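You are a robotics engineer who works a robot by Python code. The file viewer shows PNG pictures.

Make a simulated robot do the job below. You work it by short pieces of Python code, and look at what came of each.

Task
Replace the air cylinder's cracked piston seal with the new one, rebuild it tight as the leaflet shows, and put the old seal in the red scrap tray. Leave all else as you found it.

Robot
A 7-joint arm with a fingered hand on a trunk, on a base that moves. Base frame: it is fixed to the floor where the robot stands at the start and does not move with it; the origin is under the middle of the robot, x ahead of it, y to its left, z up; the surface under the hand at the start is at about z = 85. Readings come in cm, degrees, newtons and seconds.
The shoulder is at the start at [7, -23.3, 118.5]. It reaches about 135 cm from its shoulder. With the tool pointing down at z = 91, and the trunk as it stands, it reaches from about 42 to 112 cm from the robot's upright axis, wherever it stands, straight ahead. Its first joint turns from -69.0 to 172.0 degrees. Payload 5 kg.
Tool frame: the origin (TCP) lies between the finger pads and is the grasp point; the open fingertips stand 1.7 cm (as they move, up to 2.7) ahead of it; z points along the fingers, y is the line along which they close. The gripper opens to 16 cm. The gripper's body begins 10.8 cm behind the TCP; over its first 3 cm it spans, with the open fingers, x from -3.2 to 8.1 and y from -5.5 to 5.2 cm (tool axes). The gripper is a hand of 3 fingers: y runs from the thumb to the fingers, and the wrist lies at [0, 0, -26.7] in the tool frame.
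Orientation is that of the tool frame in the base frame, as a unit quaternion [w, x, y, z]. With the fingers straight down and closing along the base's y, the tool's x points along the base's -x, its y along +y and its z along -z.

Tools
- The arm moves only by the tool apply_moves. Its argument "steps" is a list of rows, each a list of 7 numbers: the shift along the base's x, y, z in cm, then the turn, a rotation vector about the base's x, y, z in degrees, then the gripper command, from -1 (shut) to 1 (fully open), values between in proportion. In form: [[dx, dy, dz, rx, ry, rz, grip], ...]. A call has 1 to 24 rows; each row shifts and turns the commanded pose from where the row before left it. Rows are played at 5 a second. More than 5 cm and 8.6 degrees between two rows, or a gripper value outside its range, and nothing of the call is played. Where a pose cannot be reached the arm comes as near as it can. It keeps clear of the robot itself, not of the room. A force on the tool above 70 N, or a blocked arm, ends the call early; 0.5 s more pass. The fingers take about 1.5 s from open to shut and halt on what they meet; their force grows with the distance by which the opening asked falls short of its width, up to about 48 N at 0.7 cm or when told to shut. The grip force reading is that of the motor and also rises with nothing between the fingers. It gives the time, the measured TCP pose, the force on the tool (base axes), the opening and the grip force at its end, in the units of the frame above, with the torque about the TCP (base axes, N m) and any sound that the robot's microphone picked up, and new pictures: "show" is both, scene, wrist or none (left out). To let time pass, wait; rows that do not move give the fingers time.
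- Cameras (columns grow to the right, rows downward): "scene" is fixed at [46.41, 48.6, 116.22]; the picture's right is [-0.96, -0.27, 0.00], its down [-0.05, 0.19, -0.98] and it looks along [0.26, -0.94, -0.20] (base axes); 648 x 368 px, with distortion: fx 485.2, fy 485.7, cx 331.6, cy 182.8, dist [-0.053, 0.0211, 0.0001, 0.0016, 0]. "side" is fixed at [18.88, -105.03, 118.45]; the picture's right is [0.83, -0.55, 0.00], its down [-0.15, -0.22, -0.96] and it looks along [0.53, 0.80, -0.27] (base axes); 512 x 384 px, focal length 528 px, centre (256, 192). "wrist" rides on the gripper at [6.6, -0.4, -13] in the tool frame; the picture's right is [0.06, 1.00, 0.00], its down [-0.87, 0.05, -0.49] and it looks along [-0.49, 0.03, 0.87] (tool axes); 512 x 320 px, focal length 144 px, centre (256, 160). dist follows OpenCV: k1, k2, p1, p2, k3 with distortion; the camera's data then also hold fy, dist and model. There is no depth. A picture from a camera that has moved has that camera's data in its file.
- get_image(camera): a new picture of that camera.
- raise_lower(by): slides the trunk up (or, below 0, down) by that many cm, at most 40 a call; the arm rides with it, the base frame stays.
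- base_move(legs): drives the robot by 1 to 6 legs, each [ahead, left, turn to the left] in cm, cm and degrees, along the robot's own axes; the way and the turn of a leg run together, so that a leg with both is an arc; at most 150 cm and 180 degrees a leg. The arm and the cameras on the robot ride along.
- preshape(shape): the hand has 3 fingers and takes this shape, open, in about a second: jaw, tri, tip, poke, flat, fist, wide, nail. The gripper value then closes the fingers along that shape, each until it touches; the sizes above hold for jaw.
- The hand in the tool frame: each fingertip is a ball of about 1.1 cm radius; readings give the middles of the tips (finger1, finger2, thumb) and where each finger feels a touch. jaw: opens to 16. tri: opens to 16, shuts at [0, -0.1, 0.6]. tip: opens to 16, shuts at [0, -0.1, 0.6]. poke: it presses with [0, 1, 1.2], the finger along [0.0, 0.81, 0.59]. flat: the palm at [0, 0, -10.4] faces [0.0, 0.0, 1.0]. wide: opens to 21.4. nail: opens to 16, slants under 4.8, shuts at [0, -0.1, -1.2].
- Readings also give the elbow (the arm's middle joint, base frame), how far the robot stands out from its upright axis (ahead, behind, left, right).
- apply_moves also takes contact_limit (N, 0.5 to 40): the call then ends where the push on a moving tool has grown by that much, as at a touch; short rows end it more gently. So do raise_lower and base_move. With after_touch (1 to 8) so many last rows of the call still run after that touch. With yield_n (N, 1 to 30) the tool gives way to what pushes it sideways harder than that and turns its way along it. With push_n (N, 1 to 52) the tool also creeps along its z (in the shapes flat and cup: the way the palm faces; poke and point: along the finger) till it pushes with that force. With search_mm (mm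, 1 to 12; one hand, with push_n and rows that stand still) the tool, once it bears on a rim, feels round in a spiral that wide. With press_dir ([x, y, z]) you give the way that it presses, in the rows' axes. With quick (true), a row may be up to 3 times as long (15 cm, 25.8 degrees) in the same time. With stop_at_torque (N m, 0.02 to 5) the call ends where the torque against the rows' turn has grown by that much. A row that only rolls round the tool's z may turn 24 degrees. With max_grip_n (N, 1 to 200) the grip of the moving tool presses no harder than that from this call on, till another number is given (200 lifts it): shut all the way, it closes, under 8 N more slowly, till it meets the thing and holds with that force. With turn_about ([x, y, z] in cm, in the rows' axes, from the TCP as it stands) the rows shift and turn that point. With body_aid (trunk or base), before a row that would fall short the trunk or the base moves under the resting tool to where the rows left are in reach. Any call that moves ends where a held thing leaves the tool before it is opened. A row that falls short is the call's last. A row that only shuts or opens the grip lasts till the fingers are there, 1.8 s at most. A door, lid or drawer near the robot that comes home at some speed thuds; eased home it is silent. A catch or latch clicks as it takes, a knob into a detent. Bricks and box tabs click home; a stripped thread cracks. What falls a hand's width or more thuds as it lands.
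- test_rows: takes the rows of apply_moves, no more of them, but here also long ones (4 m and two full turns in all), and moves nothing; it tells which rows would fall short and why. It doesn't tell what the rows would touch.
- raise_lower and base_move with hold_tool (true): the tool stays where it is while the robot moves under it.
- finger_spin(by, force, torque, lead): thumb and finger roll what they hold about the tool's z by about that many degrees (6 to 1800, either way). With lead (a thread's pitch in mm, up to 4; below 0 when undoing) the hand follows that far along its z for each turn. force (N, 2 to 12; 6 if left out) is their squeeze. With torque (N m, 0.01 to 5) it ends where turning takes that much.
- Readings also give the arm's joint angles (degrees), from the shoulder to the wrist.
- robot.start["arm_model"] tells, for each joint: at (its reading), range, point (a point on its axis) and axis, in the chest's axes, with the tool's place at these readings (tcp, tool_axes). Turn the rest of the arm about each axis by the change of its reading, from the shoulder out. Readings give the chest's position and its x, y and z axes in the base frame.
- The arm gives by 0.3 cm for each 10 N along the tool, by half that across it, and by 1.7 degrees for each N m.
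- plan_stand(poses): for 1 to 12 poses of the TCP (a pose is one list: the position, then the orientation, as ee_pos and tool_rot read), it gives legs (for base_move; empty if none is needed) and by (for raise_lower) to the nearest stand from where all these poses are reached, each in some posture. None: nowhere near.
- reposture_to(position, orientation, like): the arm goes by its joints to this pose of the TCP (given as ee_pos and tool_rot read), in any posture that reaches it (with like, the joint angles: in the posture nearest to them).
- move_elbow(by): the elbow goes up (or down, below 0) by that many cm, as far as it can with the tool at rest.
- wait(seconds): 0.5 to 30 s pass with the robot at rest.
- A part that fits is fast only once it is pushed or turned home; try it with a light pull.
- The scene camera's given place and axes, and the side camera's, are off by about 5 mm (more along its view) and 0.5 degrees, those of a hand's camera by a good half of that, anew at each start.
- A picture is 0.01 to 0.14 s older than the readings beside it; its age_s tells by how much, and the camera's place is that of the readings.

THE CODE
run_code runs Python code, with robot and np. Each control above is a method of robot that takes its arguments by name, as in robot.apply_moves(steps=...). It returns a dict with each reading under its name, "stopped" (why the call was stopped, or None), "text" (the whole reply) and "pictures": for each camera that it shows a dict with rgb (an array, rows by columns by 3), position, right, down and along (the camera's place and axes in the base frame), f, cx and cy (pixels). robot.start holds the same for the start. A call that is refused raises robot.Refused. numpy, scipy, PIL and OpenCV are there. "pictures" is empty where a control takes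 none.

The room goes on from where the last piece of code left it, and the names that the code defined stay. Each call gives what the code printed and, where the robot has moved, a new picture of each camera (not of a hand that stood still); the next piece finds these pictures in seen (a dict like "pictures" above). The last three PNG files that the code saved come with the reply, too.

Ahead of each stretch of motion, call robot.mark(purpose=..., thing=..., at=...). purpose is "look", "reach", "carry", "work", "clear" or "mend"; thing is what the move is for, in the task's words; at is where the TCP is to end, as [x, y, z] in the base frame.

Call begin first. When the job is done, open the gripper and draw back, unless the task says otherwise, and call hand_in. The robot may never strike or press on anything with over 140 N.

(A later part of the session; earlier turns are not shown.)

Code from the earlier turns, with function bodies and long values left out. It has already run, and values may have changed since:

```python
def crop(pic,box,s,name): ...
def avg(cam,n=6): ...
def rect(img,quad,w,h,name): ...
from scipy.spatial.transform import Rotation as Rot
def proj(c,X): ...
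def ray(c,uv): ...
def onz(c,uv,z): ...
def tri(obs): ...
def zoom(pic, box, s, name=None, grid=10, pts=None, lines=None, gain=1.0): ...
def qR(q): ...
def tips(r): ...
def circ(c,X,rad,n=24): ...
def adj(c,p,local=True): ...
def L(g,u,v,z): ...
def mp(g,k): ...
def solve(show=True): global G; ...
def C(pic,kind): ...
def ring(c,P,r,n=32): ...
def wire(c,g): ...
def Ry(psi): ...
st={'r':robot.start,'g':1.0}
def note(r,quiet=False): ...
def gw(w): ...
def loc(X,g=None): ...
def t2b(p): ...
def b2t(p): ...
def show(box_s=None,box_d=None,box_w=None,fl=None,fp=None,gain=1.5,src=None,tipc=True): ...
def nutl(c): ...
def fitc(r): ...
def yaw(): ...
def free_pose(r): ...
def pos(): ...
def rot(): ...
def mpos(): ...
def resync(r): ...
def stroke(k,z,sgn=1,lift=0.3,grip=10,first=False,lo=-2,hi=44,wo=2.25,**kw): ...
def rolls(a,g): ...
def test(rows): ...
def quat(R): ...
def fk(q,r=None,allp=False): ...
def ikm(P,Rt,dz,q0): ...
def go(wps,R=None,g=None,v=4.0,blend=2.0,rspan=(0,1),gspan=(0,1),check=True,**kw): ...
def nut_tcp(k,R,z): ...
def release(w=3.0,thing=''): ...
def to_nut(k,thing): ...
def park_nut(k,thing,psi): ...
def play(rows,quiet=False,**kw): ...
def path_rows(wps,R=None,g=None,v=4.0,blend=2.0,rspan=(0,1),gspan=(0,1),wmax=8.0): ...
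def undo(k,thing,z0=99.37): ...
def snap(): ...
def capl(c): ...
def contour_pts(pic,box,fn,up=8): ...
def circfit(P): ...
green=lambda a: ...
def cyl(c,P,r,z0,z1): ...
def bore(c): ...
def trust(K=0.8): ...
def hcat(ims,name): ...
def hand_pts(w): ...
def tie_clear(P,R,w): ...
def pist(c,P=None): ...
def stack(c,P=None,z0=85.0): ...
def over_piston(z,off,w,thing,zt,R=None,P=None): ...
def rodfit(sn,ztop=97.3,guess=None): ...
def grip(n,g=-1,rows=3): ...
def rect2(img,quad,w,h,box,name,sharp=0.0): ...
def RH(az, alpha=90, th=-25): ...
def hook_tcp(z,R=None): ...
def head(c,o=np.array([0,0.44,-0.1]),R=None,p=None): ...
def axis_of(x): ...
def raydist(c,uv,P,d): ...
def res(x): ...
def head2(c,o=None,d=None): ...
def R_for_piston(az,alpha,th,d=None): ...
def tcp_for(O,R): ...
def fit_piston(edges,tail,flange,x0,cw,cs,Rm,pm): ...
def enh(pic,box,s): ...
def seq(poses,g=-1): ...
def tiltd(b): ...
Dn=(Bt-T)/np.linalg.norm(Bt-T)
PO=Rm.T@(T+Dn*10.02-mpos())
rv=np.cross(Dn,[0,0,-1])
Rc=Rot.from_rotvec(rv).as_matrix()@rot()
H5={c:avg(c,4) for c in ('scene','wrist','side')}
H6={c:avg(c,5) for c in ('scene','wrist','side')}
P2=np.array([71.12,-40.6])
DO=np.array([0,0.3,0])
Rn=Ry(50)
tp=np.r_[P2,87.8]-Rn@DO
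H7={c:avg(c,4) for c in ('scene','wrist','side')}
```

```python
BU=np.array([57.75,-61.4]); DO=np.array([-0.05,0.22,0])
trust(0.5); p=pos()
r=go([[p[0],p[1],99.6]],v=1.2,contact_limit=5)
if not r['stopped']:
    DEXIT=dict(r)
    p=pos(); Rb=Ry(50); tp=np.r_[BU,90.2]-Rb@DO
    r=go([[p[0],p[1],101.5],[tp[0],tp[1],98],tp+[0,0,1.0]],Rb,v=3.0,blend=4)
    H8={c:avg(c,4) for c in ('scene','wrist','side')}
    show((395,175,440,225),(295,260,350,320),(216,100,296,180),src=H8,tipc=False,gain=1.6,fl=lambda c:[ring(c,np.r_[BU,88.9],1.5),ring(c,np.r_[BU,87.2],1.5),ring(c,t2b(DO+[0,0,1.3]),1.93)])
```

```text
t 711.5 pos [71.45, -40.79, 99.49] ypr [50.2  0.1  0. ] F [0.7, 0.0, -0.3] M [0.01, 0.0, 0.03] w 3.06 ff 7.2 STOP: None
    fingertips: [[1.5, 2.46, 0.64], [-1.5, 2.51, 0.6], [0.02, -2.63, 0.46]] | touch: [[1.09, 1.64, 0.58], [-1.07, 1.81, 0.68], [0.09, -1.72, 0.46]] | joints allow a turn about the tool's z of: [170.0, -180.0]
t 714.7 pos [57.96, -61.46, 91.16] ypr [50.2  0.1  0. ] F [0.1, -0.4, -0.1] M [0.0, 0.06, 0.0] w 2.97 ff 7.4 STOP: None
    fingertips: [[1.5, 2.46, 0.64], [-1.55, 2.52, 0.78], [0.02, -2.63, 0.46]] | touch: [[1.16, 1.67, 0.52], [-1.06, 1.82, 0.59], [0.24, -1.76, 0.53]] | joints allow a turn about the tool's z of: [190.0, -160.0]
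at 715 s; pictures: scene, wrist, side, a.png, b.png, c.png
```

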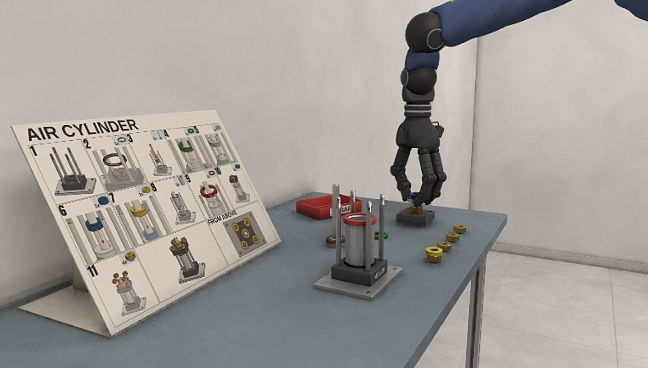

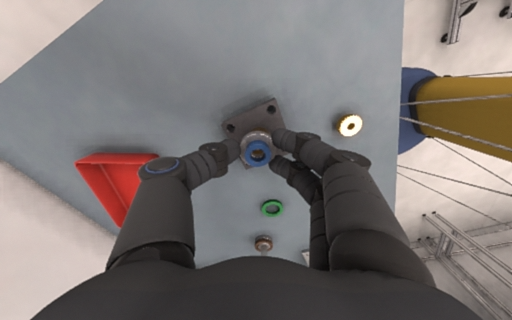

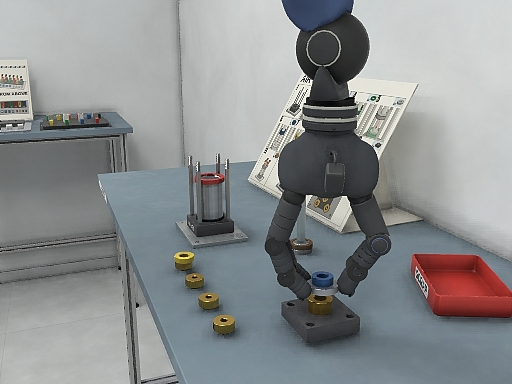

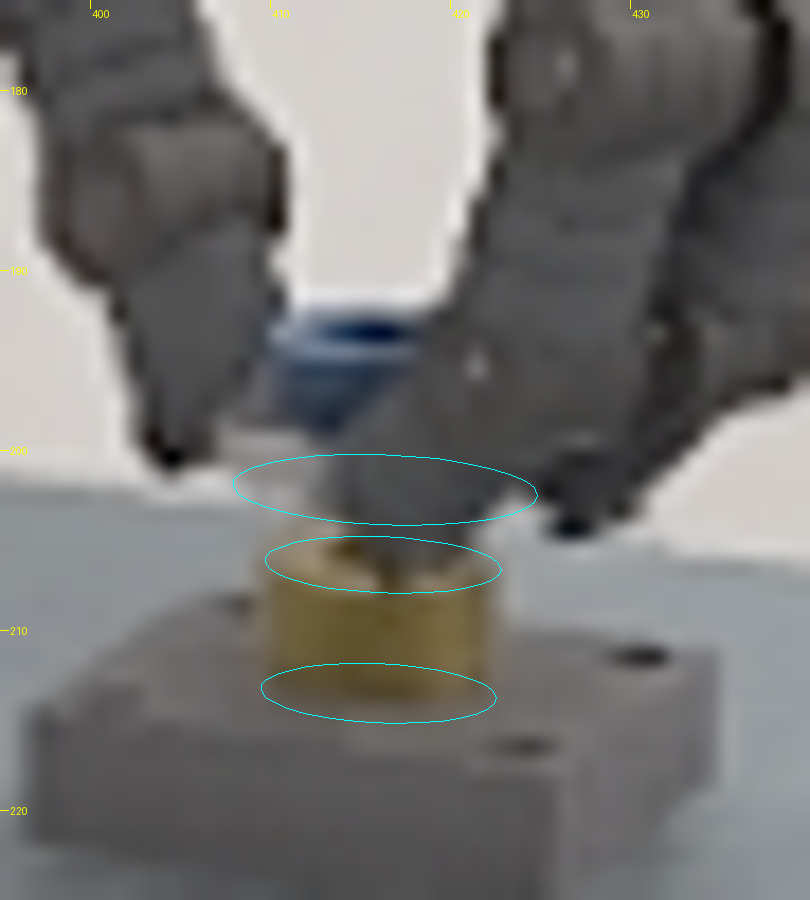

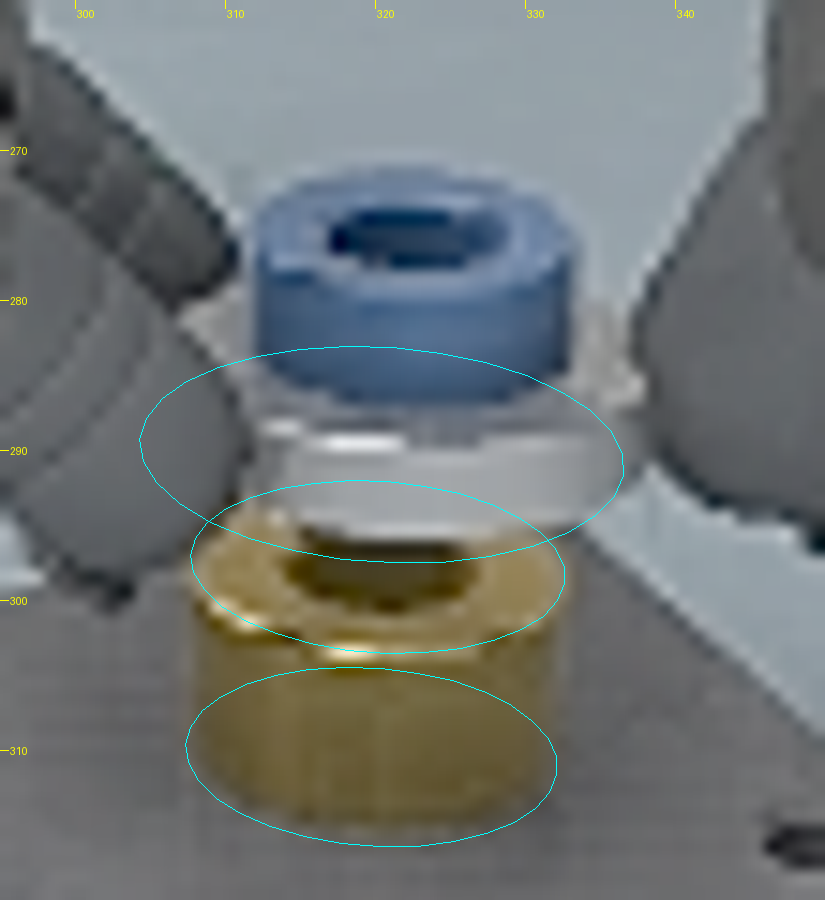

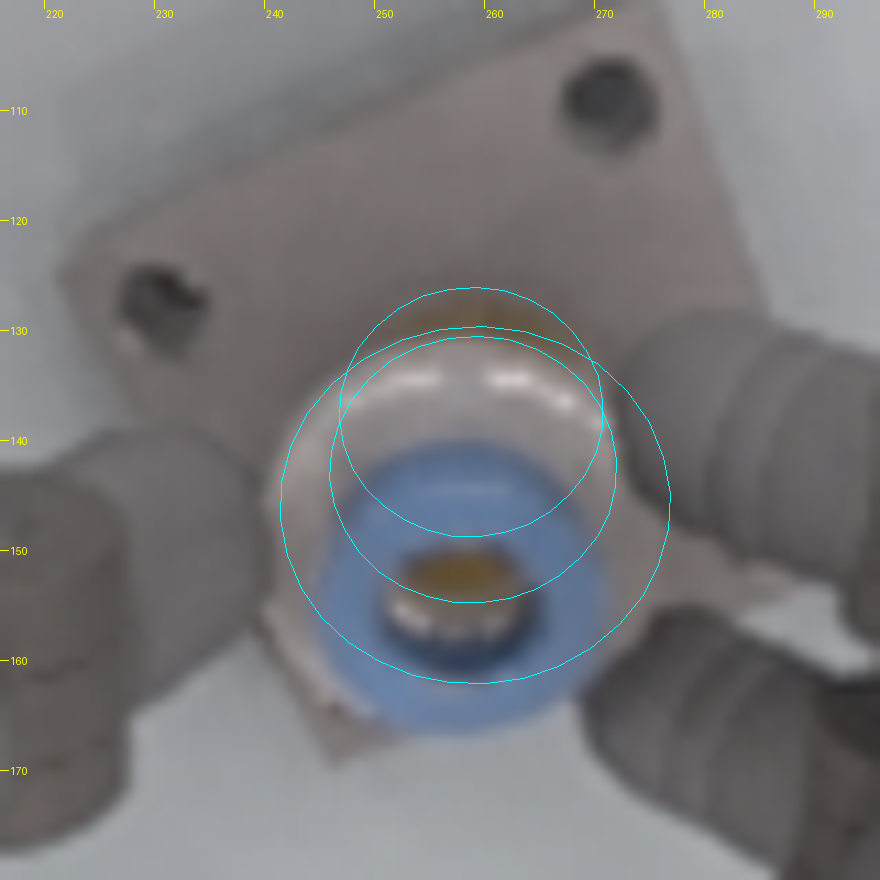

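```python
trust()
p=pos()+rot()@np.array([0,0.15,0])
r=go([p-[0,0,0.5],p-[0,0,1.3]],v=0.35,contact_limit=1.8)
DPARK=dict(r); DPW=avg('wrist',3)
robot.mark(purpose='clear',thing='piston disc with the blue ring',at=list(pos()+[0,0,4]))
r=play([[0,0,0,0,0,0,gw(4.3)]])
SO=np.array([0,0.25,0]); Rn=Ry(50); tp=np.r_[P2,87.05]-Rn@SO
robot.mark(purpose='reach',thing='old seal',at=list(tp)); p=pos()
r=go([[p[0],p[1],98],[tp[0],tp[1],103.5],tp+[0,0,1.3]],Rn,gw(4.4),v=3.4,blend=4)
H9={c:avg(c,4) for c in ('scene','wrist','side')}
show((395,175,440,225),(270,200,350,320),(216,110,296,190),src=H9,tipc=False,gain=1.6,fl=lambda c:stack(c,P2)[:2])
```

```text
t 716.4 pos [57.84, -61.47, 90.04] ypr [50.2  0.1  0. ] F [0.3, 0.1, 0.0] M [0.01, -0.03, 0.03] w 3.01 ff 6.6 STOP: stopped in row 5: the force on the tool changed by as much as was asked; the commanded pose now lies on the row's line, as far along as the tool got
    fingertips: [[1.5, 2.46, 0.64], [-1.52, 2.53, 0.63], [0.02, -2.63, 0.46]] | touch: [[1.05, 1.66, 0.57], [-1.02, 1.67, 0.58], [0.12, -1.78, 0.48]] | joints allow a turn about the tool's z of: [190.0, -160.0] | stopped in row 5: the force on the tool changed by as much as was asked; the commanded pose now lies on the row's line, as far along as the tool got
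t 717.5 pos [57.85, -61.47, 90.05] ypr [50.2  0.1  0. ] F [0.4, 1.0, 0.1] M [0.03, 0.03, -0.01] w 4.24 ff 0.1 STOP: None
    mean force: [-0.25, 0.12, 0.23] | fingertips: [[1.41, 3.22, 0.61], [-1.49, 3.21, 0.72], [0.03, -3.31, 0.52]] | joints allow a turn about the tool's z of: [190.0, -160.0]
t 721.4 pos [71.34, -40.81, 88.47] ypr [49.6  0.  -0.1] F [-0.9, -0.8, 0.2] M [0.0, -0.03, 0.04] w 4.25 ff 0.1 STOP: None
    fingertips: [[1.41, 3.22, 0.61], [-1.49, 3.21, 0.72], [-0.06, -3.43, 0.5]] | joints allow a turn about the tool's z of: [170.0, -180.0]
at 721 s; pictures: scene, wrist, side, a.png, b.png, c.png
```

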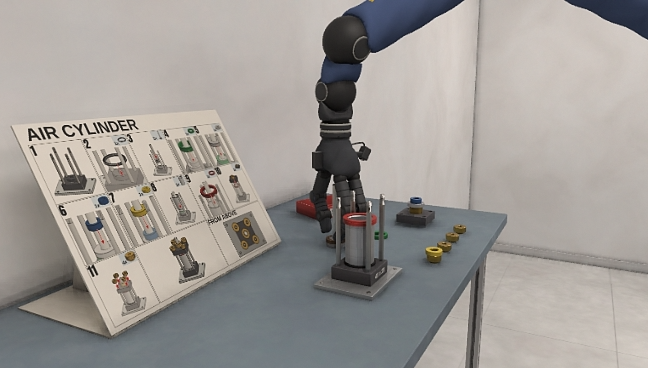

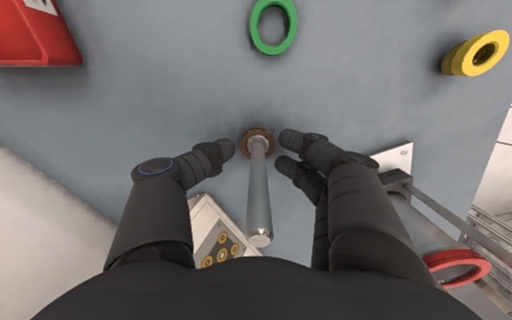

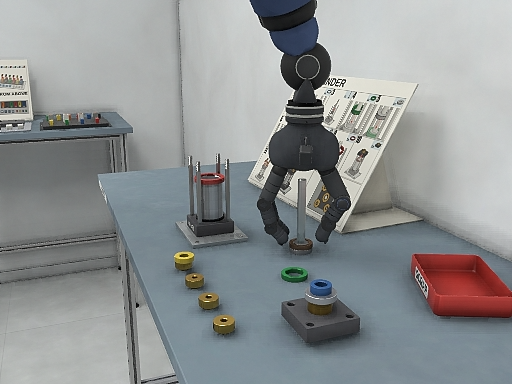

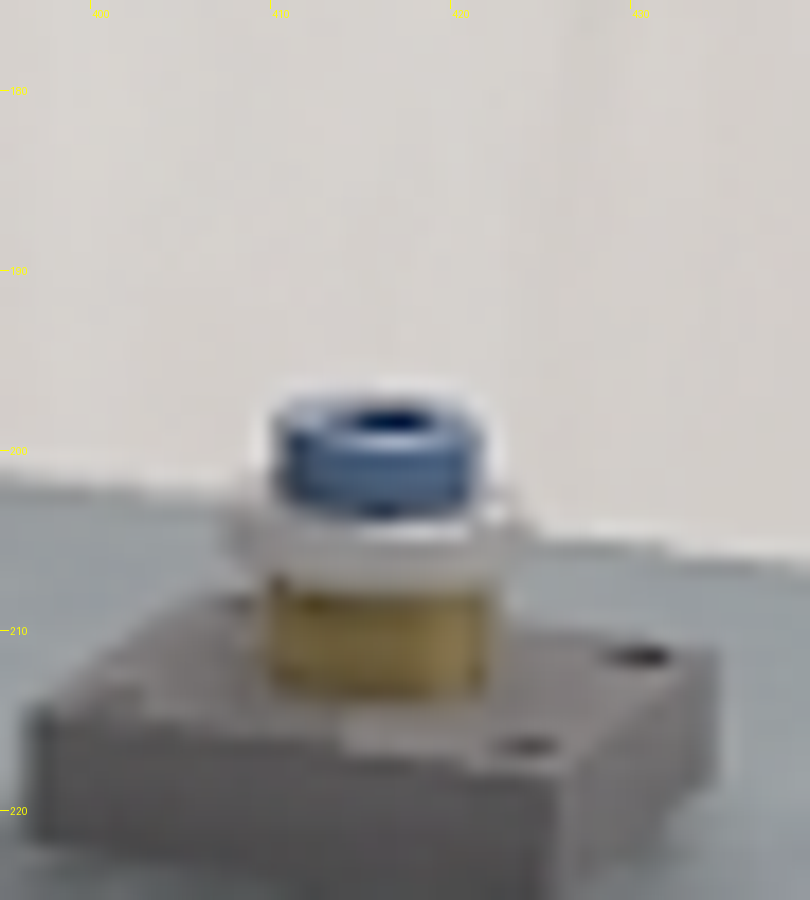

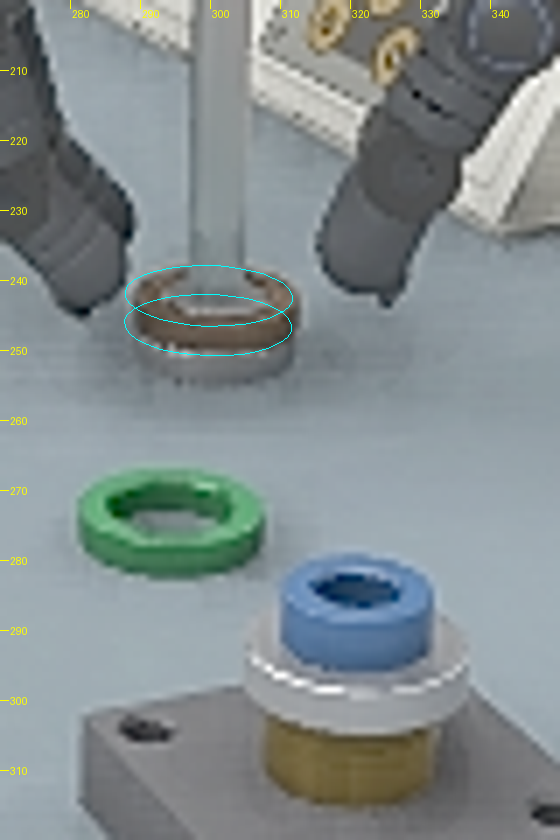

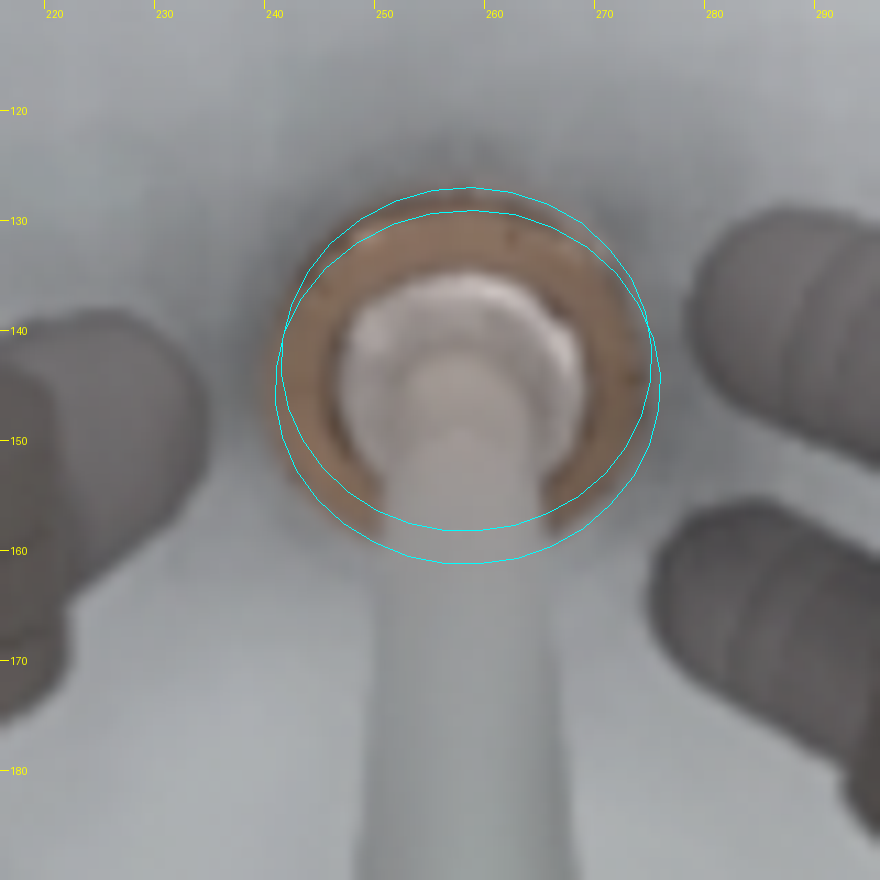

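```python
P2=np.array([71.21,-40.67]); P1=P2
trust(); tp=np.r_[P2,87.0]-Rn@SO
r=go([tp],Rn,v=0.45,contact_limit=2)
r=grip(8)
SG=dict(st['r'])
robot.mark(purpose='carry',thing='old seal',at=[71.4,-40.8,100])
r=go([pos()+[0,0,1.8]],v=0.45)
r=note(robot.wait(seconds=0.5))
H10={c:avg(c,4) for c in ('scene','wrist','side')}
show(None,(270,205,330,265),(216,110,296,190),src=H10,tipc=False,gain=1.6)
```

```text
t 722.8 pos [71.23, -40.84, 87.01] ypr [49.6  0.  -0.1] F [0.0, -0.7, 0.2] M [0.01, 0.02, -0.04] w 4.25 ff 0.0 STOP: None
    fingertips: [[1.41, 3.22, 0.61], [-1.49, 3.21, 0.72], [-0.06, -3.43, 0.5]] | joints allow a turn about the tool's z of: [170.0, -180.0]
t 724.2 pos [71.45, -40.85, 86.89] ypr [49.6 -0.1 -0.2] F [0.3, -0.6, 0.7] M [0.01, 0.02, 0.01] w 3.07 ff 8.1 STOP: None
    mean force: [-0.17, 0.21, 0.53] | fingertips: [[1.58, 2.49, 0.65], [-1.5, 2.64, 0.55], [-0.04, -2.79, 0.38]] | touch: [[0.98, 1.81, 0.54], [-1.13, 1.91, 0.65], [0.05, -1.74, 0.57]] | joints allow a turn about the tool's z of: [170.0, -180.0]
touch circle: tool [-0.15  0.21] r 1.96 base [ 71.32 -40.59  86.38]
t 725.7 pos [71.34, -40.83, 88.68] ypr [49.6 -0.1 -0.2] F [1.1, -0.3, -0.2] M [0.0, -0.02, 0.0] w 3.06 ff 8.2 STOP: None
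    fingertips: [[1.58, 2.49, 0.65], [-1.51, 2.64, 0.75], [0.03, -2.67, 0.5]] | touch: [[0.99, 1.8, 0.67], [-1.08, 1.94, 0.59], [0.07, -1.71, 0.5]] | joints allow a turn about the tool's z of: [170.0, -180.0]
t 726.2 pos [71.29, -40.78, 88.79] ypr [49.6 -0.1 -0.2] F [-0.2, 0.1, 0.5] M [-0.02, -0.01, -0.01] w 3.06 ff 7.9 STOP: None
    mean force: [-0.29, -0.03, -0.26] | fingertips: [[1.58, 2.49, 0.65], [-1.51, 2.55, 0.59], [0.03, -2.67, 0.5]] | touch: [[1.0, 1.83, 0.48], [-1.05, 1.86, 0.58], [0.05, -1.75, 0.44]]
at 726 s; pictures: scene, wrist, side, b.png, c.png
```

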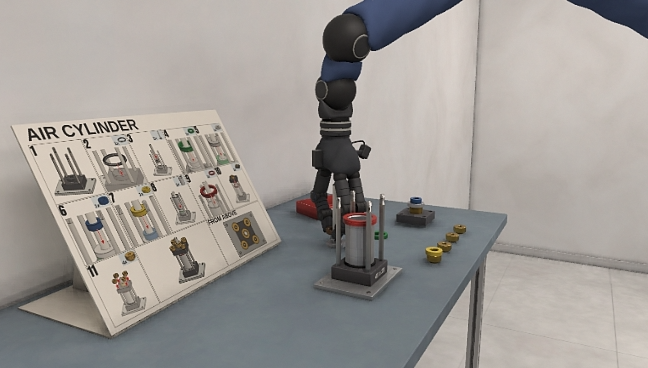

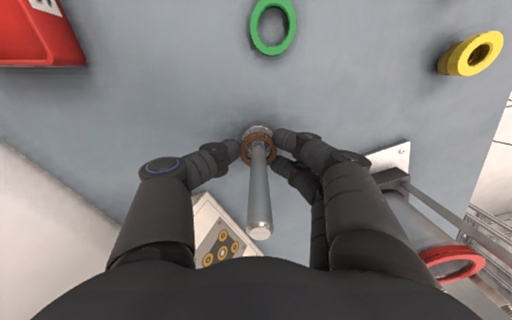

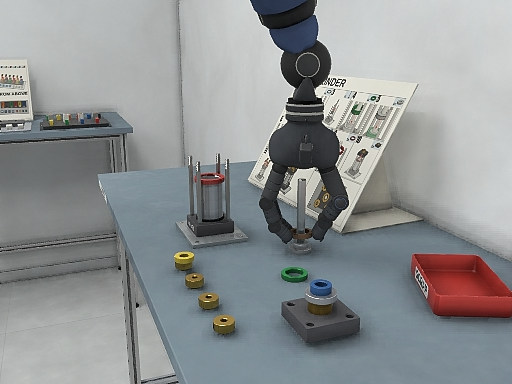

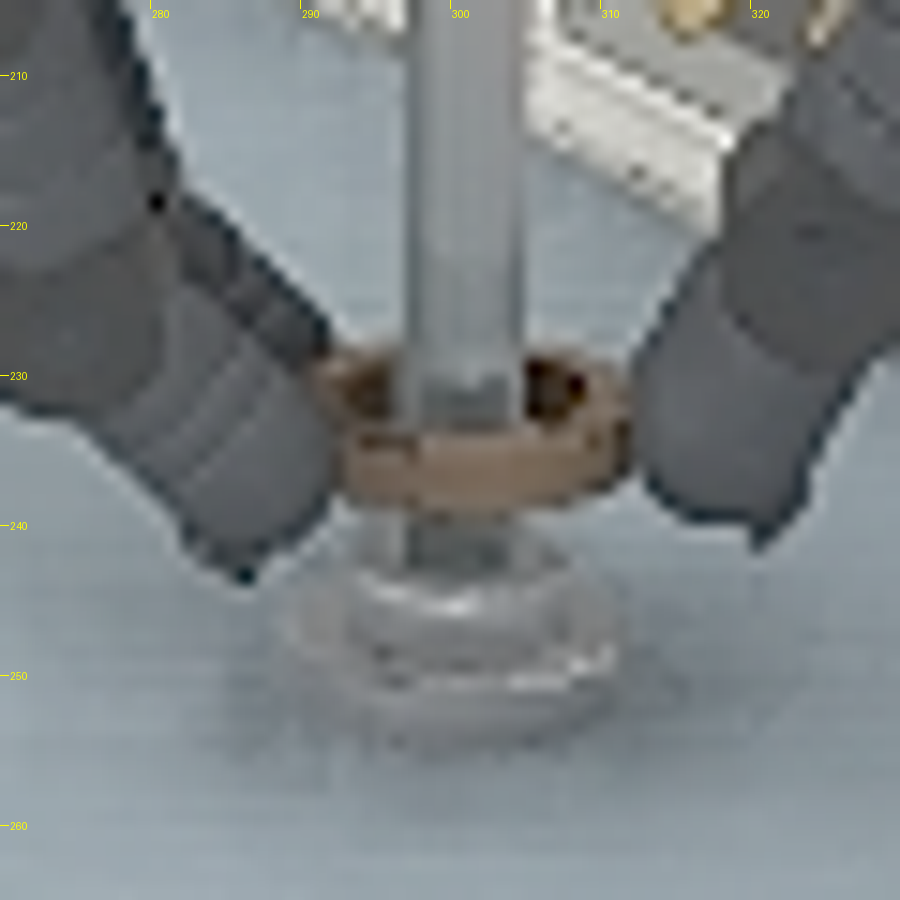

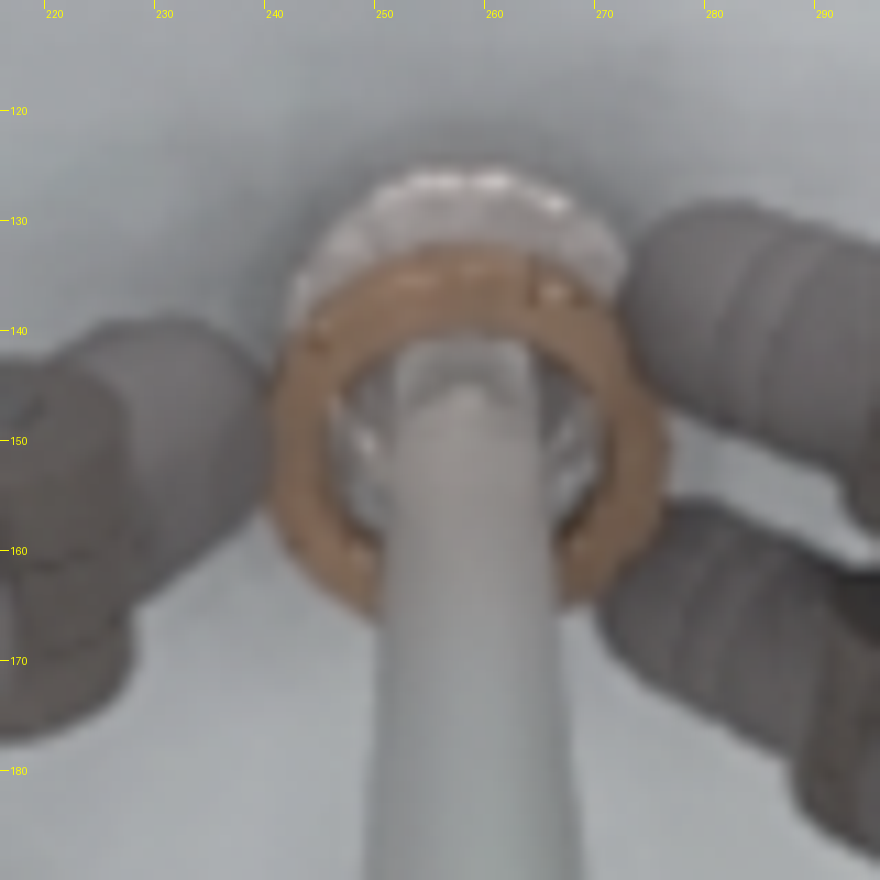

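```python
OS=np.array([75.5,-50.5]); SO=np.array([-0.05,0.25,0])
tp=np.r_[OS,86.85]-Rn@SO
robot.mark(purpose='carry',thing='old seal',at=list(tp)); p=pos()
r=go([[p[0],p[1],103],[tp[0],tp[1],103],tp+[0,0,0.8]],Rn,v=2.8,blend=3.2)
r=go([tp-[0,0,0.3]],v=0.35,contact_limit=1.5)
OSP=dict(r)
robot.mark(purpose='clear',thing='old seal',at=list(pos()+[0,0,5]))
r=play([[0,0,0,0,0,0,gw(4.6)]])
H11={c:avg(c,4) for c in ('scene','wrist','side')}
show(None,(270,230,390,300),(216,0,316,190),src=H11,tipc=False,gain=1.4,fl=lambda c:[ring(c,[64.0,-48.2,85.75],2.0),ring(c,[64.0,-48.2,85.75],1.35),ring(c,np.r_[OS,85.75],2.0)])
```

```text
t 730.0 pos [75.64, -50.75, 87.75] ypr [50.2  0.  -0.1] F [-0.3, 0.9, -0.1] M [-0.01, 0.04, 0.04] w 3.06 ff 7.8 STOP: None
    fingertips: [[1.58, 2.49, 0.65], [-1.51, 2.55, 0.59], [0.03, -2.67, 0.5]] | touch: [[1.08, 1.83, 0.54], [-1.11, 1.82, 0.58], [0.12, -1.69, 0.44]] | joints allow a turn about the tool's z of: [180.0, -170.0]
t 731.5 pos [75.64, -50.69, 86.88] ypr [50.1  0.  -0.1] F [0.8, -0.4, 0.5] M [0.01, -0.01, 0.0] w 3.06 ff 8.4 STOP: stopped in row 5: the force on the tool changed by as much as was asked; the commanded pose now lies on the row's line, as far along as the tool got
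    fingertips: [[1.58, 2.49, 0.65], [-1.51, 2.55, 0.59], [0.03, -2.67, 0.5]] | touch: [[1.18, 1.82, 0.58], [-1.09, 1.87, 0.64], [0.11, -1.73, 0.48]] | joints allow a turn about the tool's z of: [180.0, -170.0] | stopped in row 5: the force on the tool changed by as much as was asked; the commanded pose now lies on the row's line, as far along as the tool got
t 732.8 pos [75.65, -50.69, 86.89] ypr [50.1  0.  -0.1] F [0.2, -0.3, 1.3] M [-0.01, 0.01, 0.0] w 4.6 ff 0.0 STOP: None
    mean force: [-0.07, -0.12, 0.55] | fingertips: [[1.5, 3.33, 0.58], [-1.5, 3.64, 0.61], [0.01, -3.37, 0.44]] | touch: [-, [-1.66, 3.48, 1.93], -] | joints allow a turn about the tool's z of: [180.0, -170.0]
at 733 s; pictures: scene, wrist, side, b.png, c.png
```

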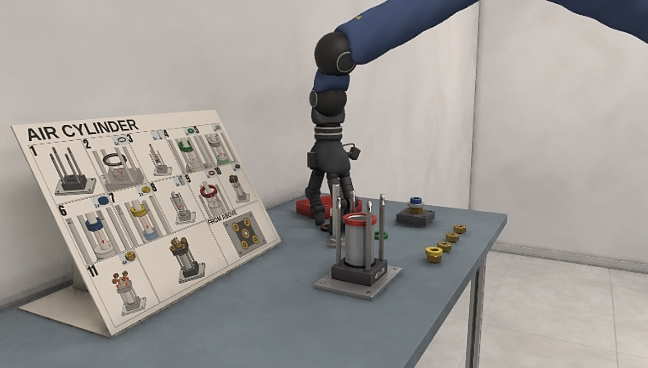

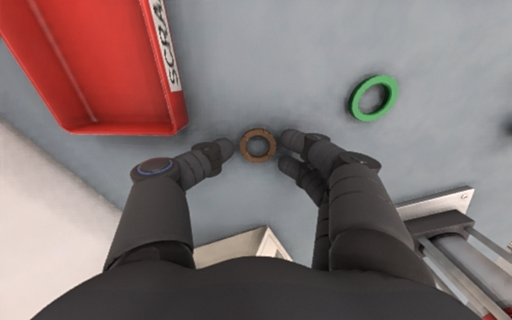

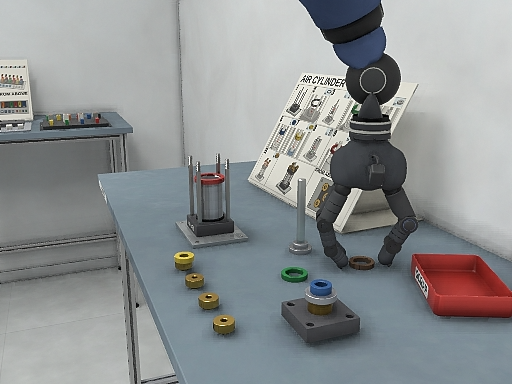

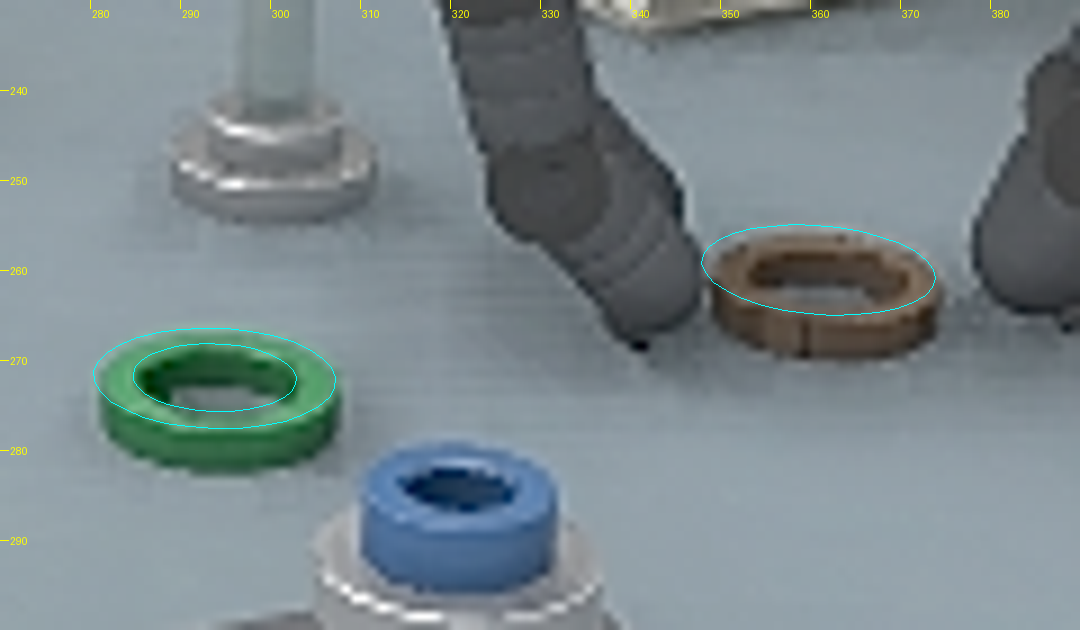

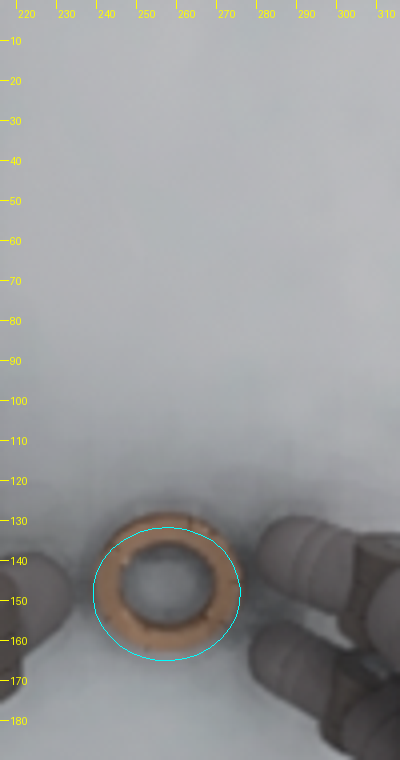

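```python
NS=np.array([64.02,-48.3]); Rn=Ry(50); NO=np.array([0,0.25,0])
tp=np.r_[NS,85.0]-Rn@NO
robot.mark(purpose='reach',thing='new seal',at=list(tp)); p=pos()
r=go([p+[0,0,4],tp+[0,0,5]],Rn,None,v=2.5,blend=3)
r=note(robot.preshape(shape='nail')); st['g']=1
r=play([[0,0,0,0,0,0,gw(4.3)]])
trust()
r=go([tp+[0,0,1.3]],Rn,v=1.0)
H12={c:avg(c,4) for c in ('scene','wrist','side')}
show(None,(250,230,340,300),(216,110,296,190),src=H12,tipc=False,gain=1.4,fl=lambda c:[ring(c,np.r_[NS,85.75],2.0),ring(c,np.r_[NS,85.75],1.35)])
```

```text
t 735.2 pos [64.22, -48.44, 90.02] ypr [50.2 -0.  -0.3] F [-0.1, 1.0, 0.4] M [0.01, 0.02, 0.0] w 4.5 ff 0.1 STOP: None
    fingertips: [[1.51, 3.32, 0.57], [-1.5, 3.45, 0.58], [0.05, -3.46, 0.56]] | joints allow a turn about the tool's z of: [170.0, -180.0]
t 736.1 pos [64.18, -48.47, 90.05] ypr [50.2  0.  -0.1] F [0.3, 0.1, 0.2] M [0.03, 0.0, 0.01] w 15.98 ff 0.0 STOP: None
    fingertips: [[1.52, 9.0, 0.73], [-1.53, 8.88, 0.64], [-0.02, -9.15, 0.55]]
t 739.0 pos [64.19, -48.47, 90.05] ypr [50.2  0.  -0.1] F [-0.6, 0.5, -0.2] M [-0.02, -0.01, 0.05] w 4.06 ff 0.0 STOP: None
    mean force: [0.07, 0.05, -0.04] | fingertips: [[1.57, 2.95, -1.15], [-1.49, 2.95, -1.17], [0.07, -3.42, -1.34]] | joints allow a turn about the tool's z of: [170.0, -180.0]
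t 740.4 pos [64.24, -48.51, 86.17] ypr [50.1  0.  -0.1] F [-0.1, -0.5, 0.3] M [-0.02, 0.0, -0.05] w 4.18 ff 0.1 STOP: None
    fingertips: [[1.57, 3.17, -1.2], [-1.49, 3.2, -1.14], [-0.01, -3.23, -1.37]] | joints allow a turn about the tool's z of: [170.0, -180.0]
at 740 s; pictures: scene, wrist, side, b.png, c.png
```

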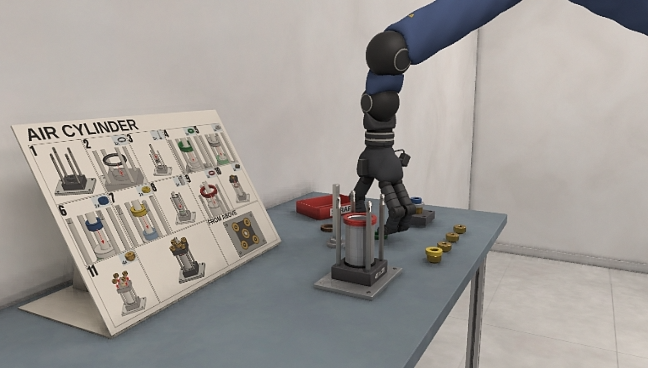

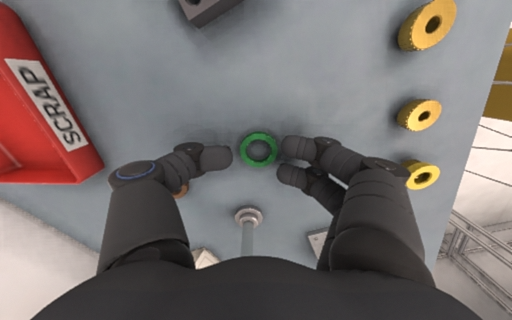

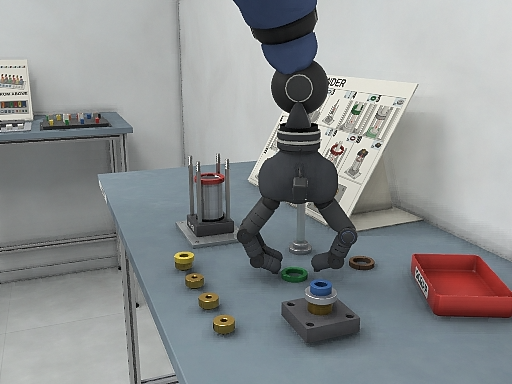

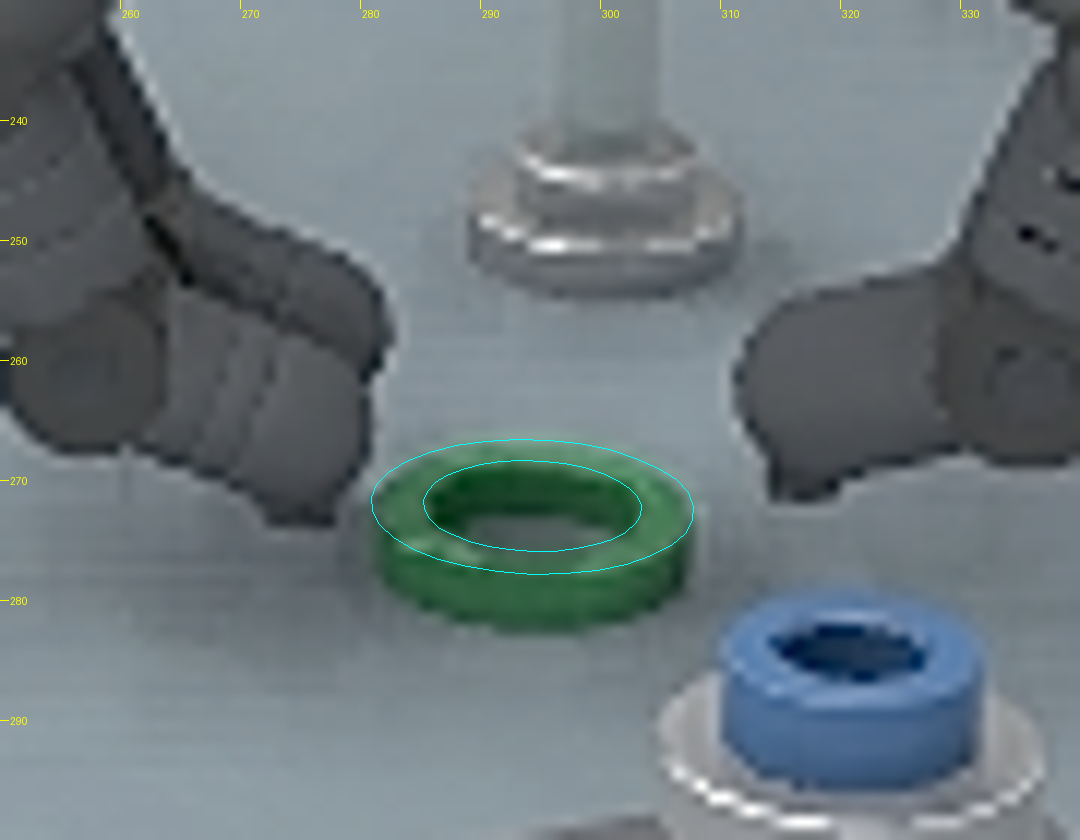

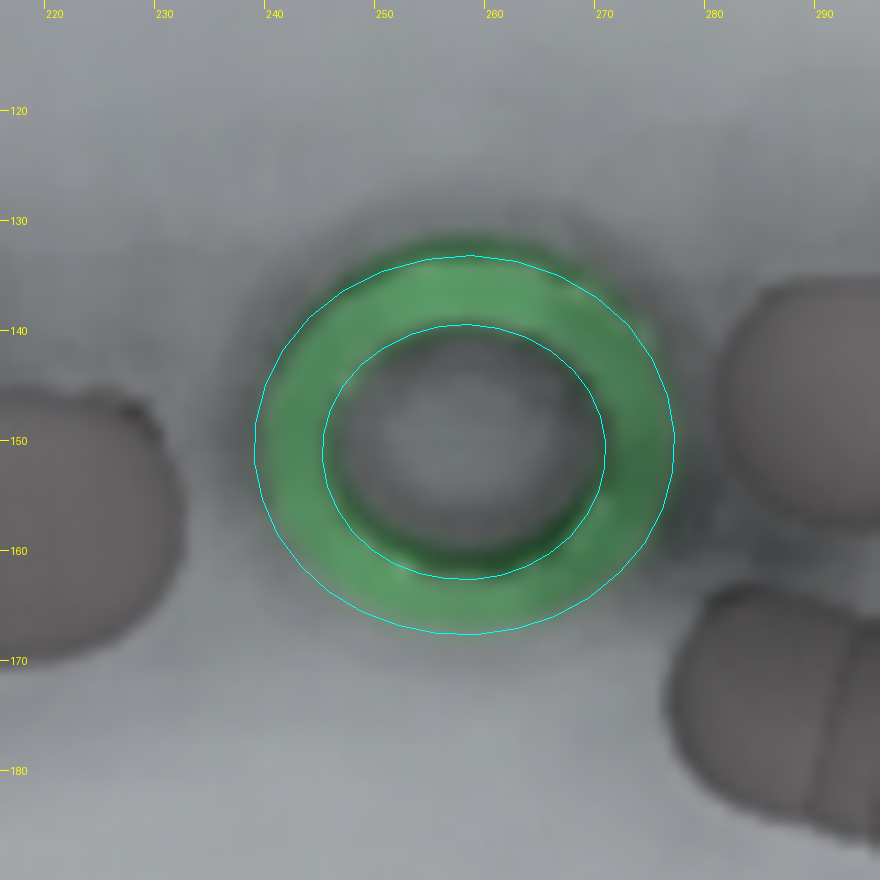

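```python
trust()
r=go([tp-[0,0,0.3]],Rn,v=0.4,contact_limit=1.5)
r=play([[0,0,0,0,0,0,-1]]*4,max_grip_n=6,push_n=3)
NG=dict(r)
robot.mark(purpose='carry',thing='new seal',at=[71.4,-40.83,86.0])
r=play([[0,0,0.4,0,0,0,-1],[0,0,0.8,0,0,0,-1],[0,0,0.8,0,0,0,-1],[0,0,0.6,0,0,0,-1]])
H13={c:avg(c,4) for c in ('scene','wrist','side')}
show(None,(260,230,330,290),(216,110,296,190),src=H13,tipc=False,gain=1.4)
```

```text
t 742.1 pos [63.99, -48.36, 84.86] ypr [50.1  0.  -0.1] F [0.7, 0.4, 0.4] M [-0.02, 0.02, 0.0] w 4.18 ff 0.1 STOP: stopped in row 5: the force on the tool changed by as much as was asked; the commanded pose now lies on the row's line, as far along as the tool got
    fingertips: [[1.57, 3.17, -1.2], [-1.49, 3.2, -1.14], [-0.01, -3.23, -1.37]] | joints allow a turn about the tool's z of: [170.0, -180.0] | stopped in row 5: the force on the tool changed by as much as was asked; the commanded pose now lies on the row's line, as far along as the tool got
t 744.1 pos [64.05, -48.4, 84.79] ypr [50.1  0.  -0.1] F [-0.4, -0.6, 3.6] M [0.04, 0.02, 0.02] w 2.97 ff 5.9 STOP: None
    mean force: [-0.1, 0.09, 3.13] | fingertips: [[1.48, 2.43, -1.22], [-1.52, 2.49, -1.23], [0.06, -2.8, -1.3]] | touch: [[0.86, 1.71, -0.48], [-1.13, 1.99, -0.41], [-0.03, -1.97, -0.87]] | joints allow a turn about the tool's z of: [170.0, -180.0]
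t 745.3 pos [64.27, -48.49, 87.34] ypr [50.2 -0.  -0.3] F [-0.8, -0.7, 0.1] M [0.02, 0.01, 0.0] w 2.95 ff 5.5 STOP: None
    fingertips: [[1.48, 2.43, -1.22], [-1.52, 2.49, -1.23], [0.06, -2.8, -1.3]] | touch: [[0.86, 1.67, -0.34], [-0.95, 1.78, -0.47], [-0.04, -1.9, -0.91]] | joints allow a turn about the tool's z of: [170.0, -180.0]
at 745 s; pictures: scene, wrist, side, b.png, c.png
```

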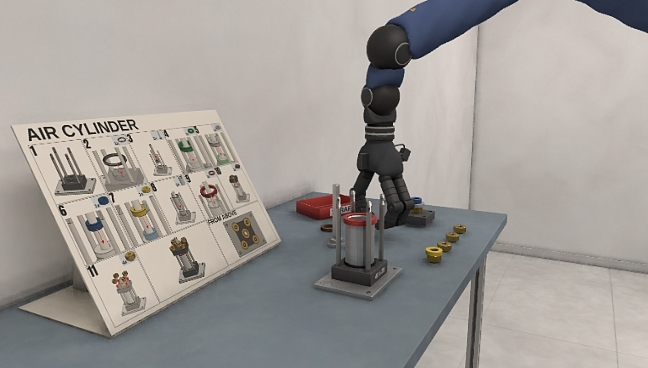

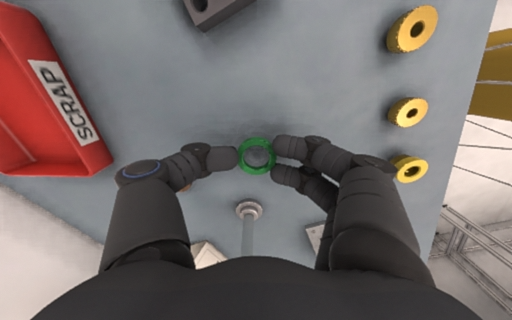

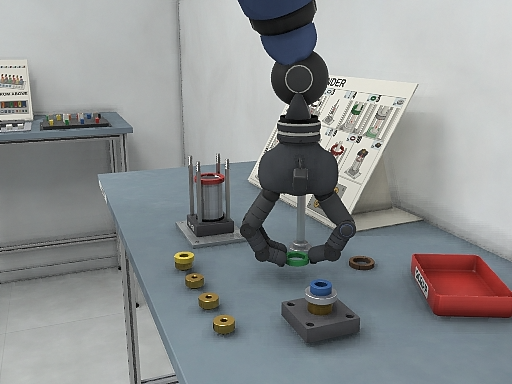

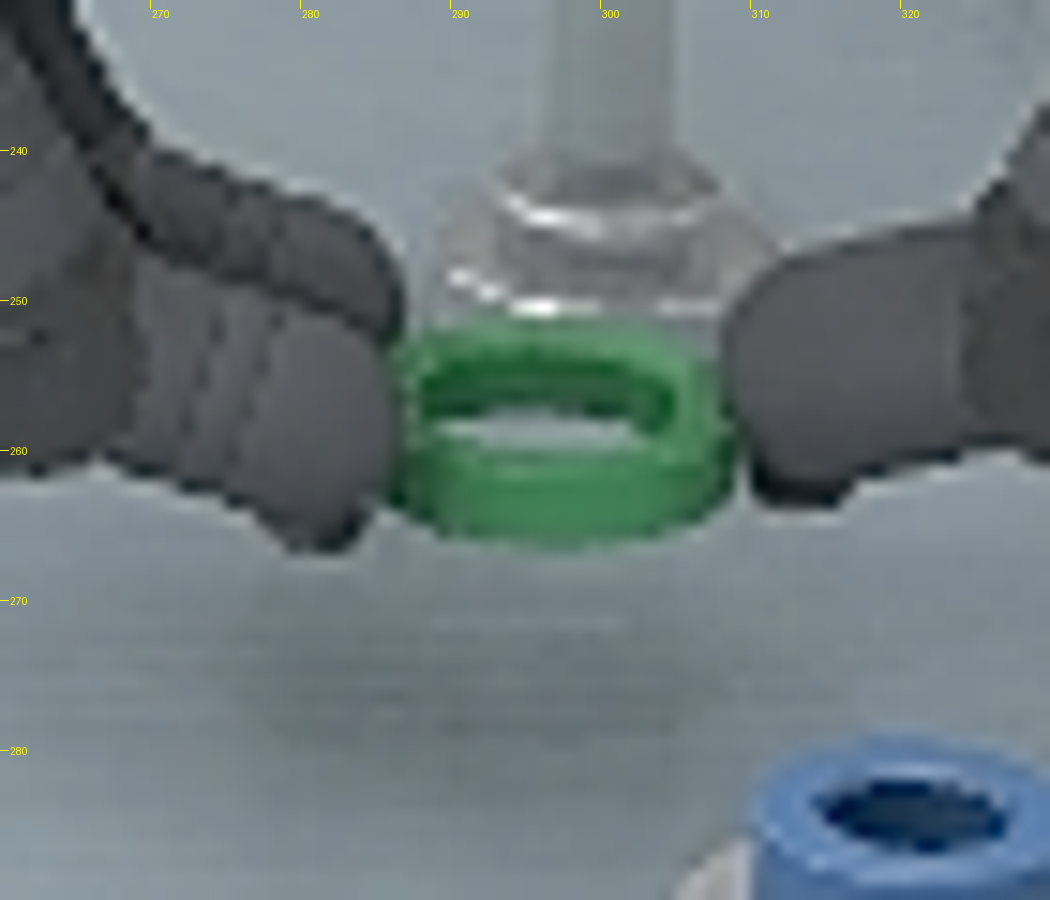

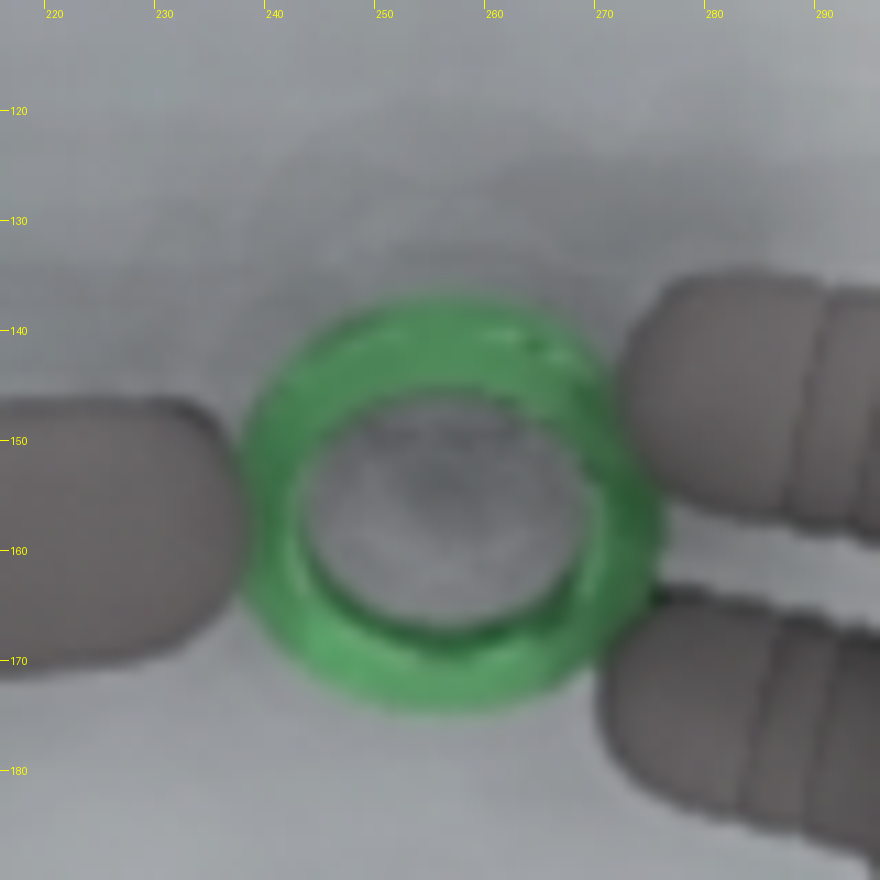

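```python
def in_tool(pic,uv,zt):
    c=C(pic,'w'); R=qR(st['r']['tool_rot']); p=np.array(pic['position'])-R@np.array([6.6,-0.4,-13])
    X=onz(c,uv,p[2]-zt); return R.T@(X-p)
q=in_tool(H13['wrist'],(256.6,156.0),-0.9); print(q)
NO=np.r_[q[:2],0]
tp=np.r_[P2,87.0]-Rn@NO; p=pos()
r=go([[p[0],p[1],101.5],[tp[0],tp[1],101.5],[tp[0],tp[1],98.2]],Rn,v=2.6,blend=3.0)
H14={c:avg(c,3) for c in ('scene','wrist','side')}
show((315,160,360,205),(275,155,325,205),(216,110,296,190),src=H14,tipc=False,gain=1.4,fl=lambda c:[ring(c,t2b(NO+[0,0,-0.9]),1.35),ring(c,np.r_[P2,97.3],0.5)])
```

```text
[ 0.01  0.07 -0.9 ]
t 748.3 pos [71.34, -40.64, 98.45] ypr [50.3 -0.1  0.5] F [1.2, 0.4, 0.0] M [-0.01, -0.01, 0.01] w 2.95 ff 6.0 STOP: None
    fingertips: [[1.48, 2.43, -1.22], [-1.52, 2.49, -1.23], [0.06, -2.8, -1.3]] | touch: [[0.91, 1.69, -0.36], [-0.92, 1.84, -0.49], [-0.15, -1.9, -0.96]] | joints allow a turn about the tool's z of: [170.0, -180.0]
at 748 s; pictures: scene, wrist, side, a.png, b.png, c.png
```

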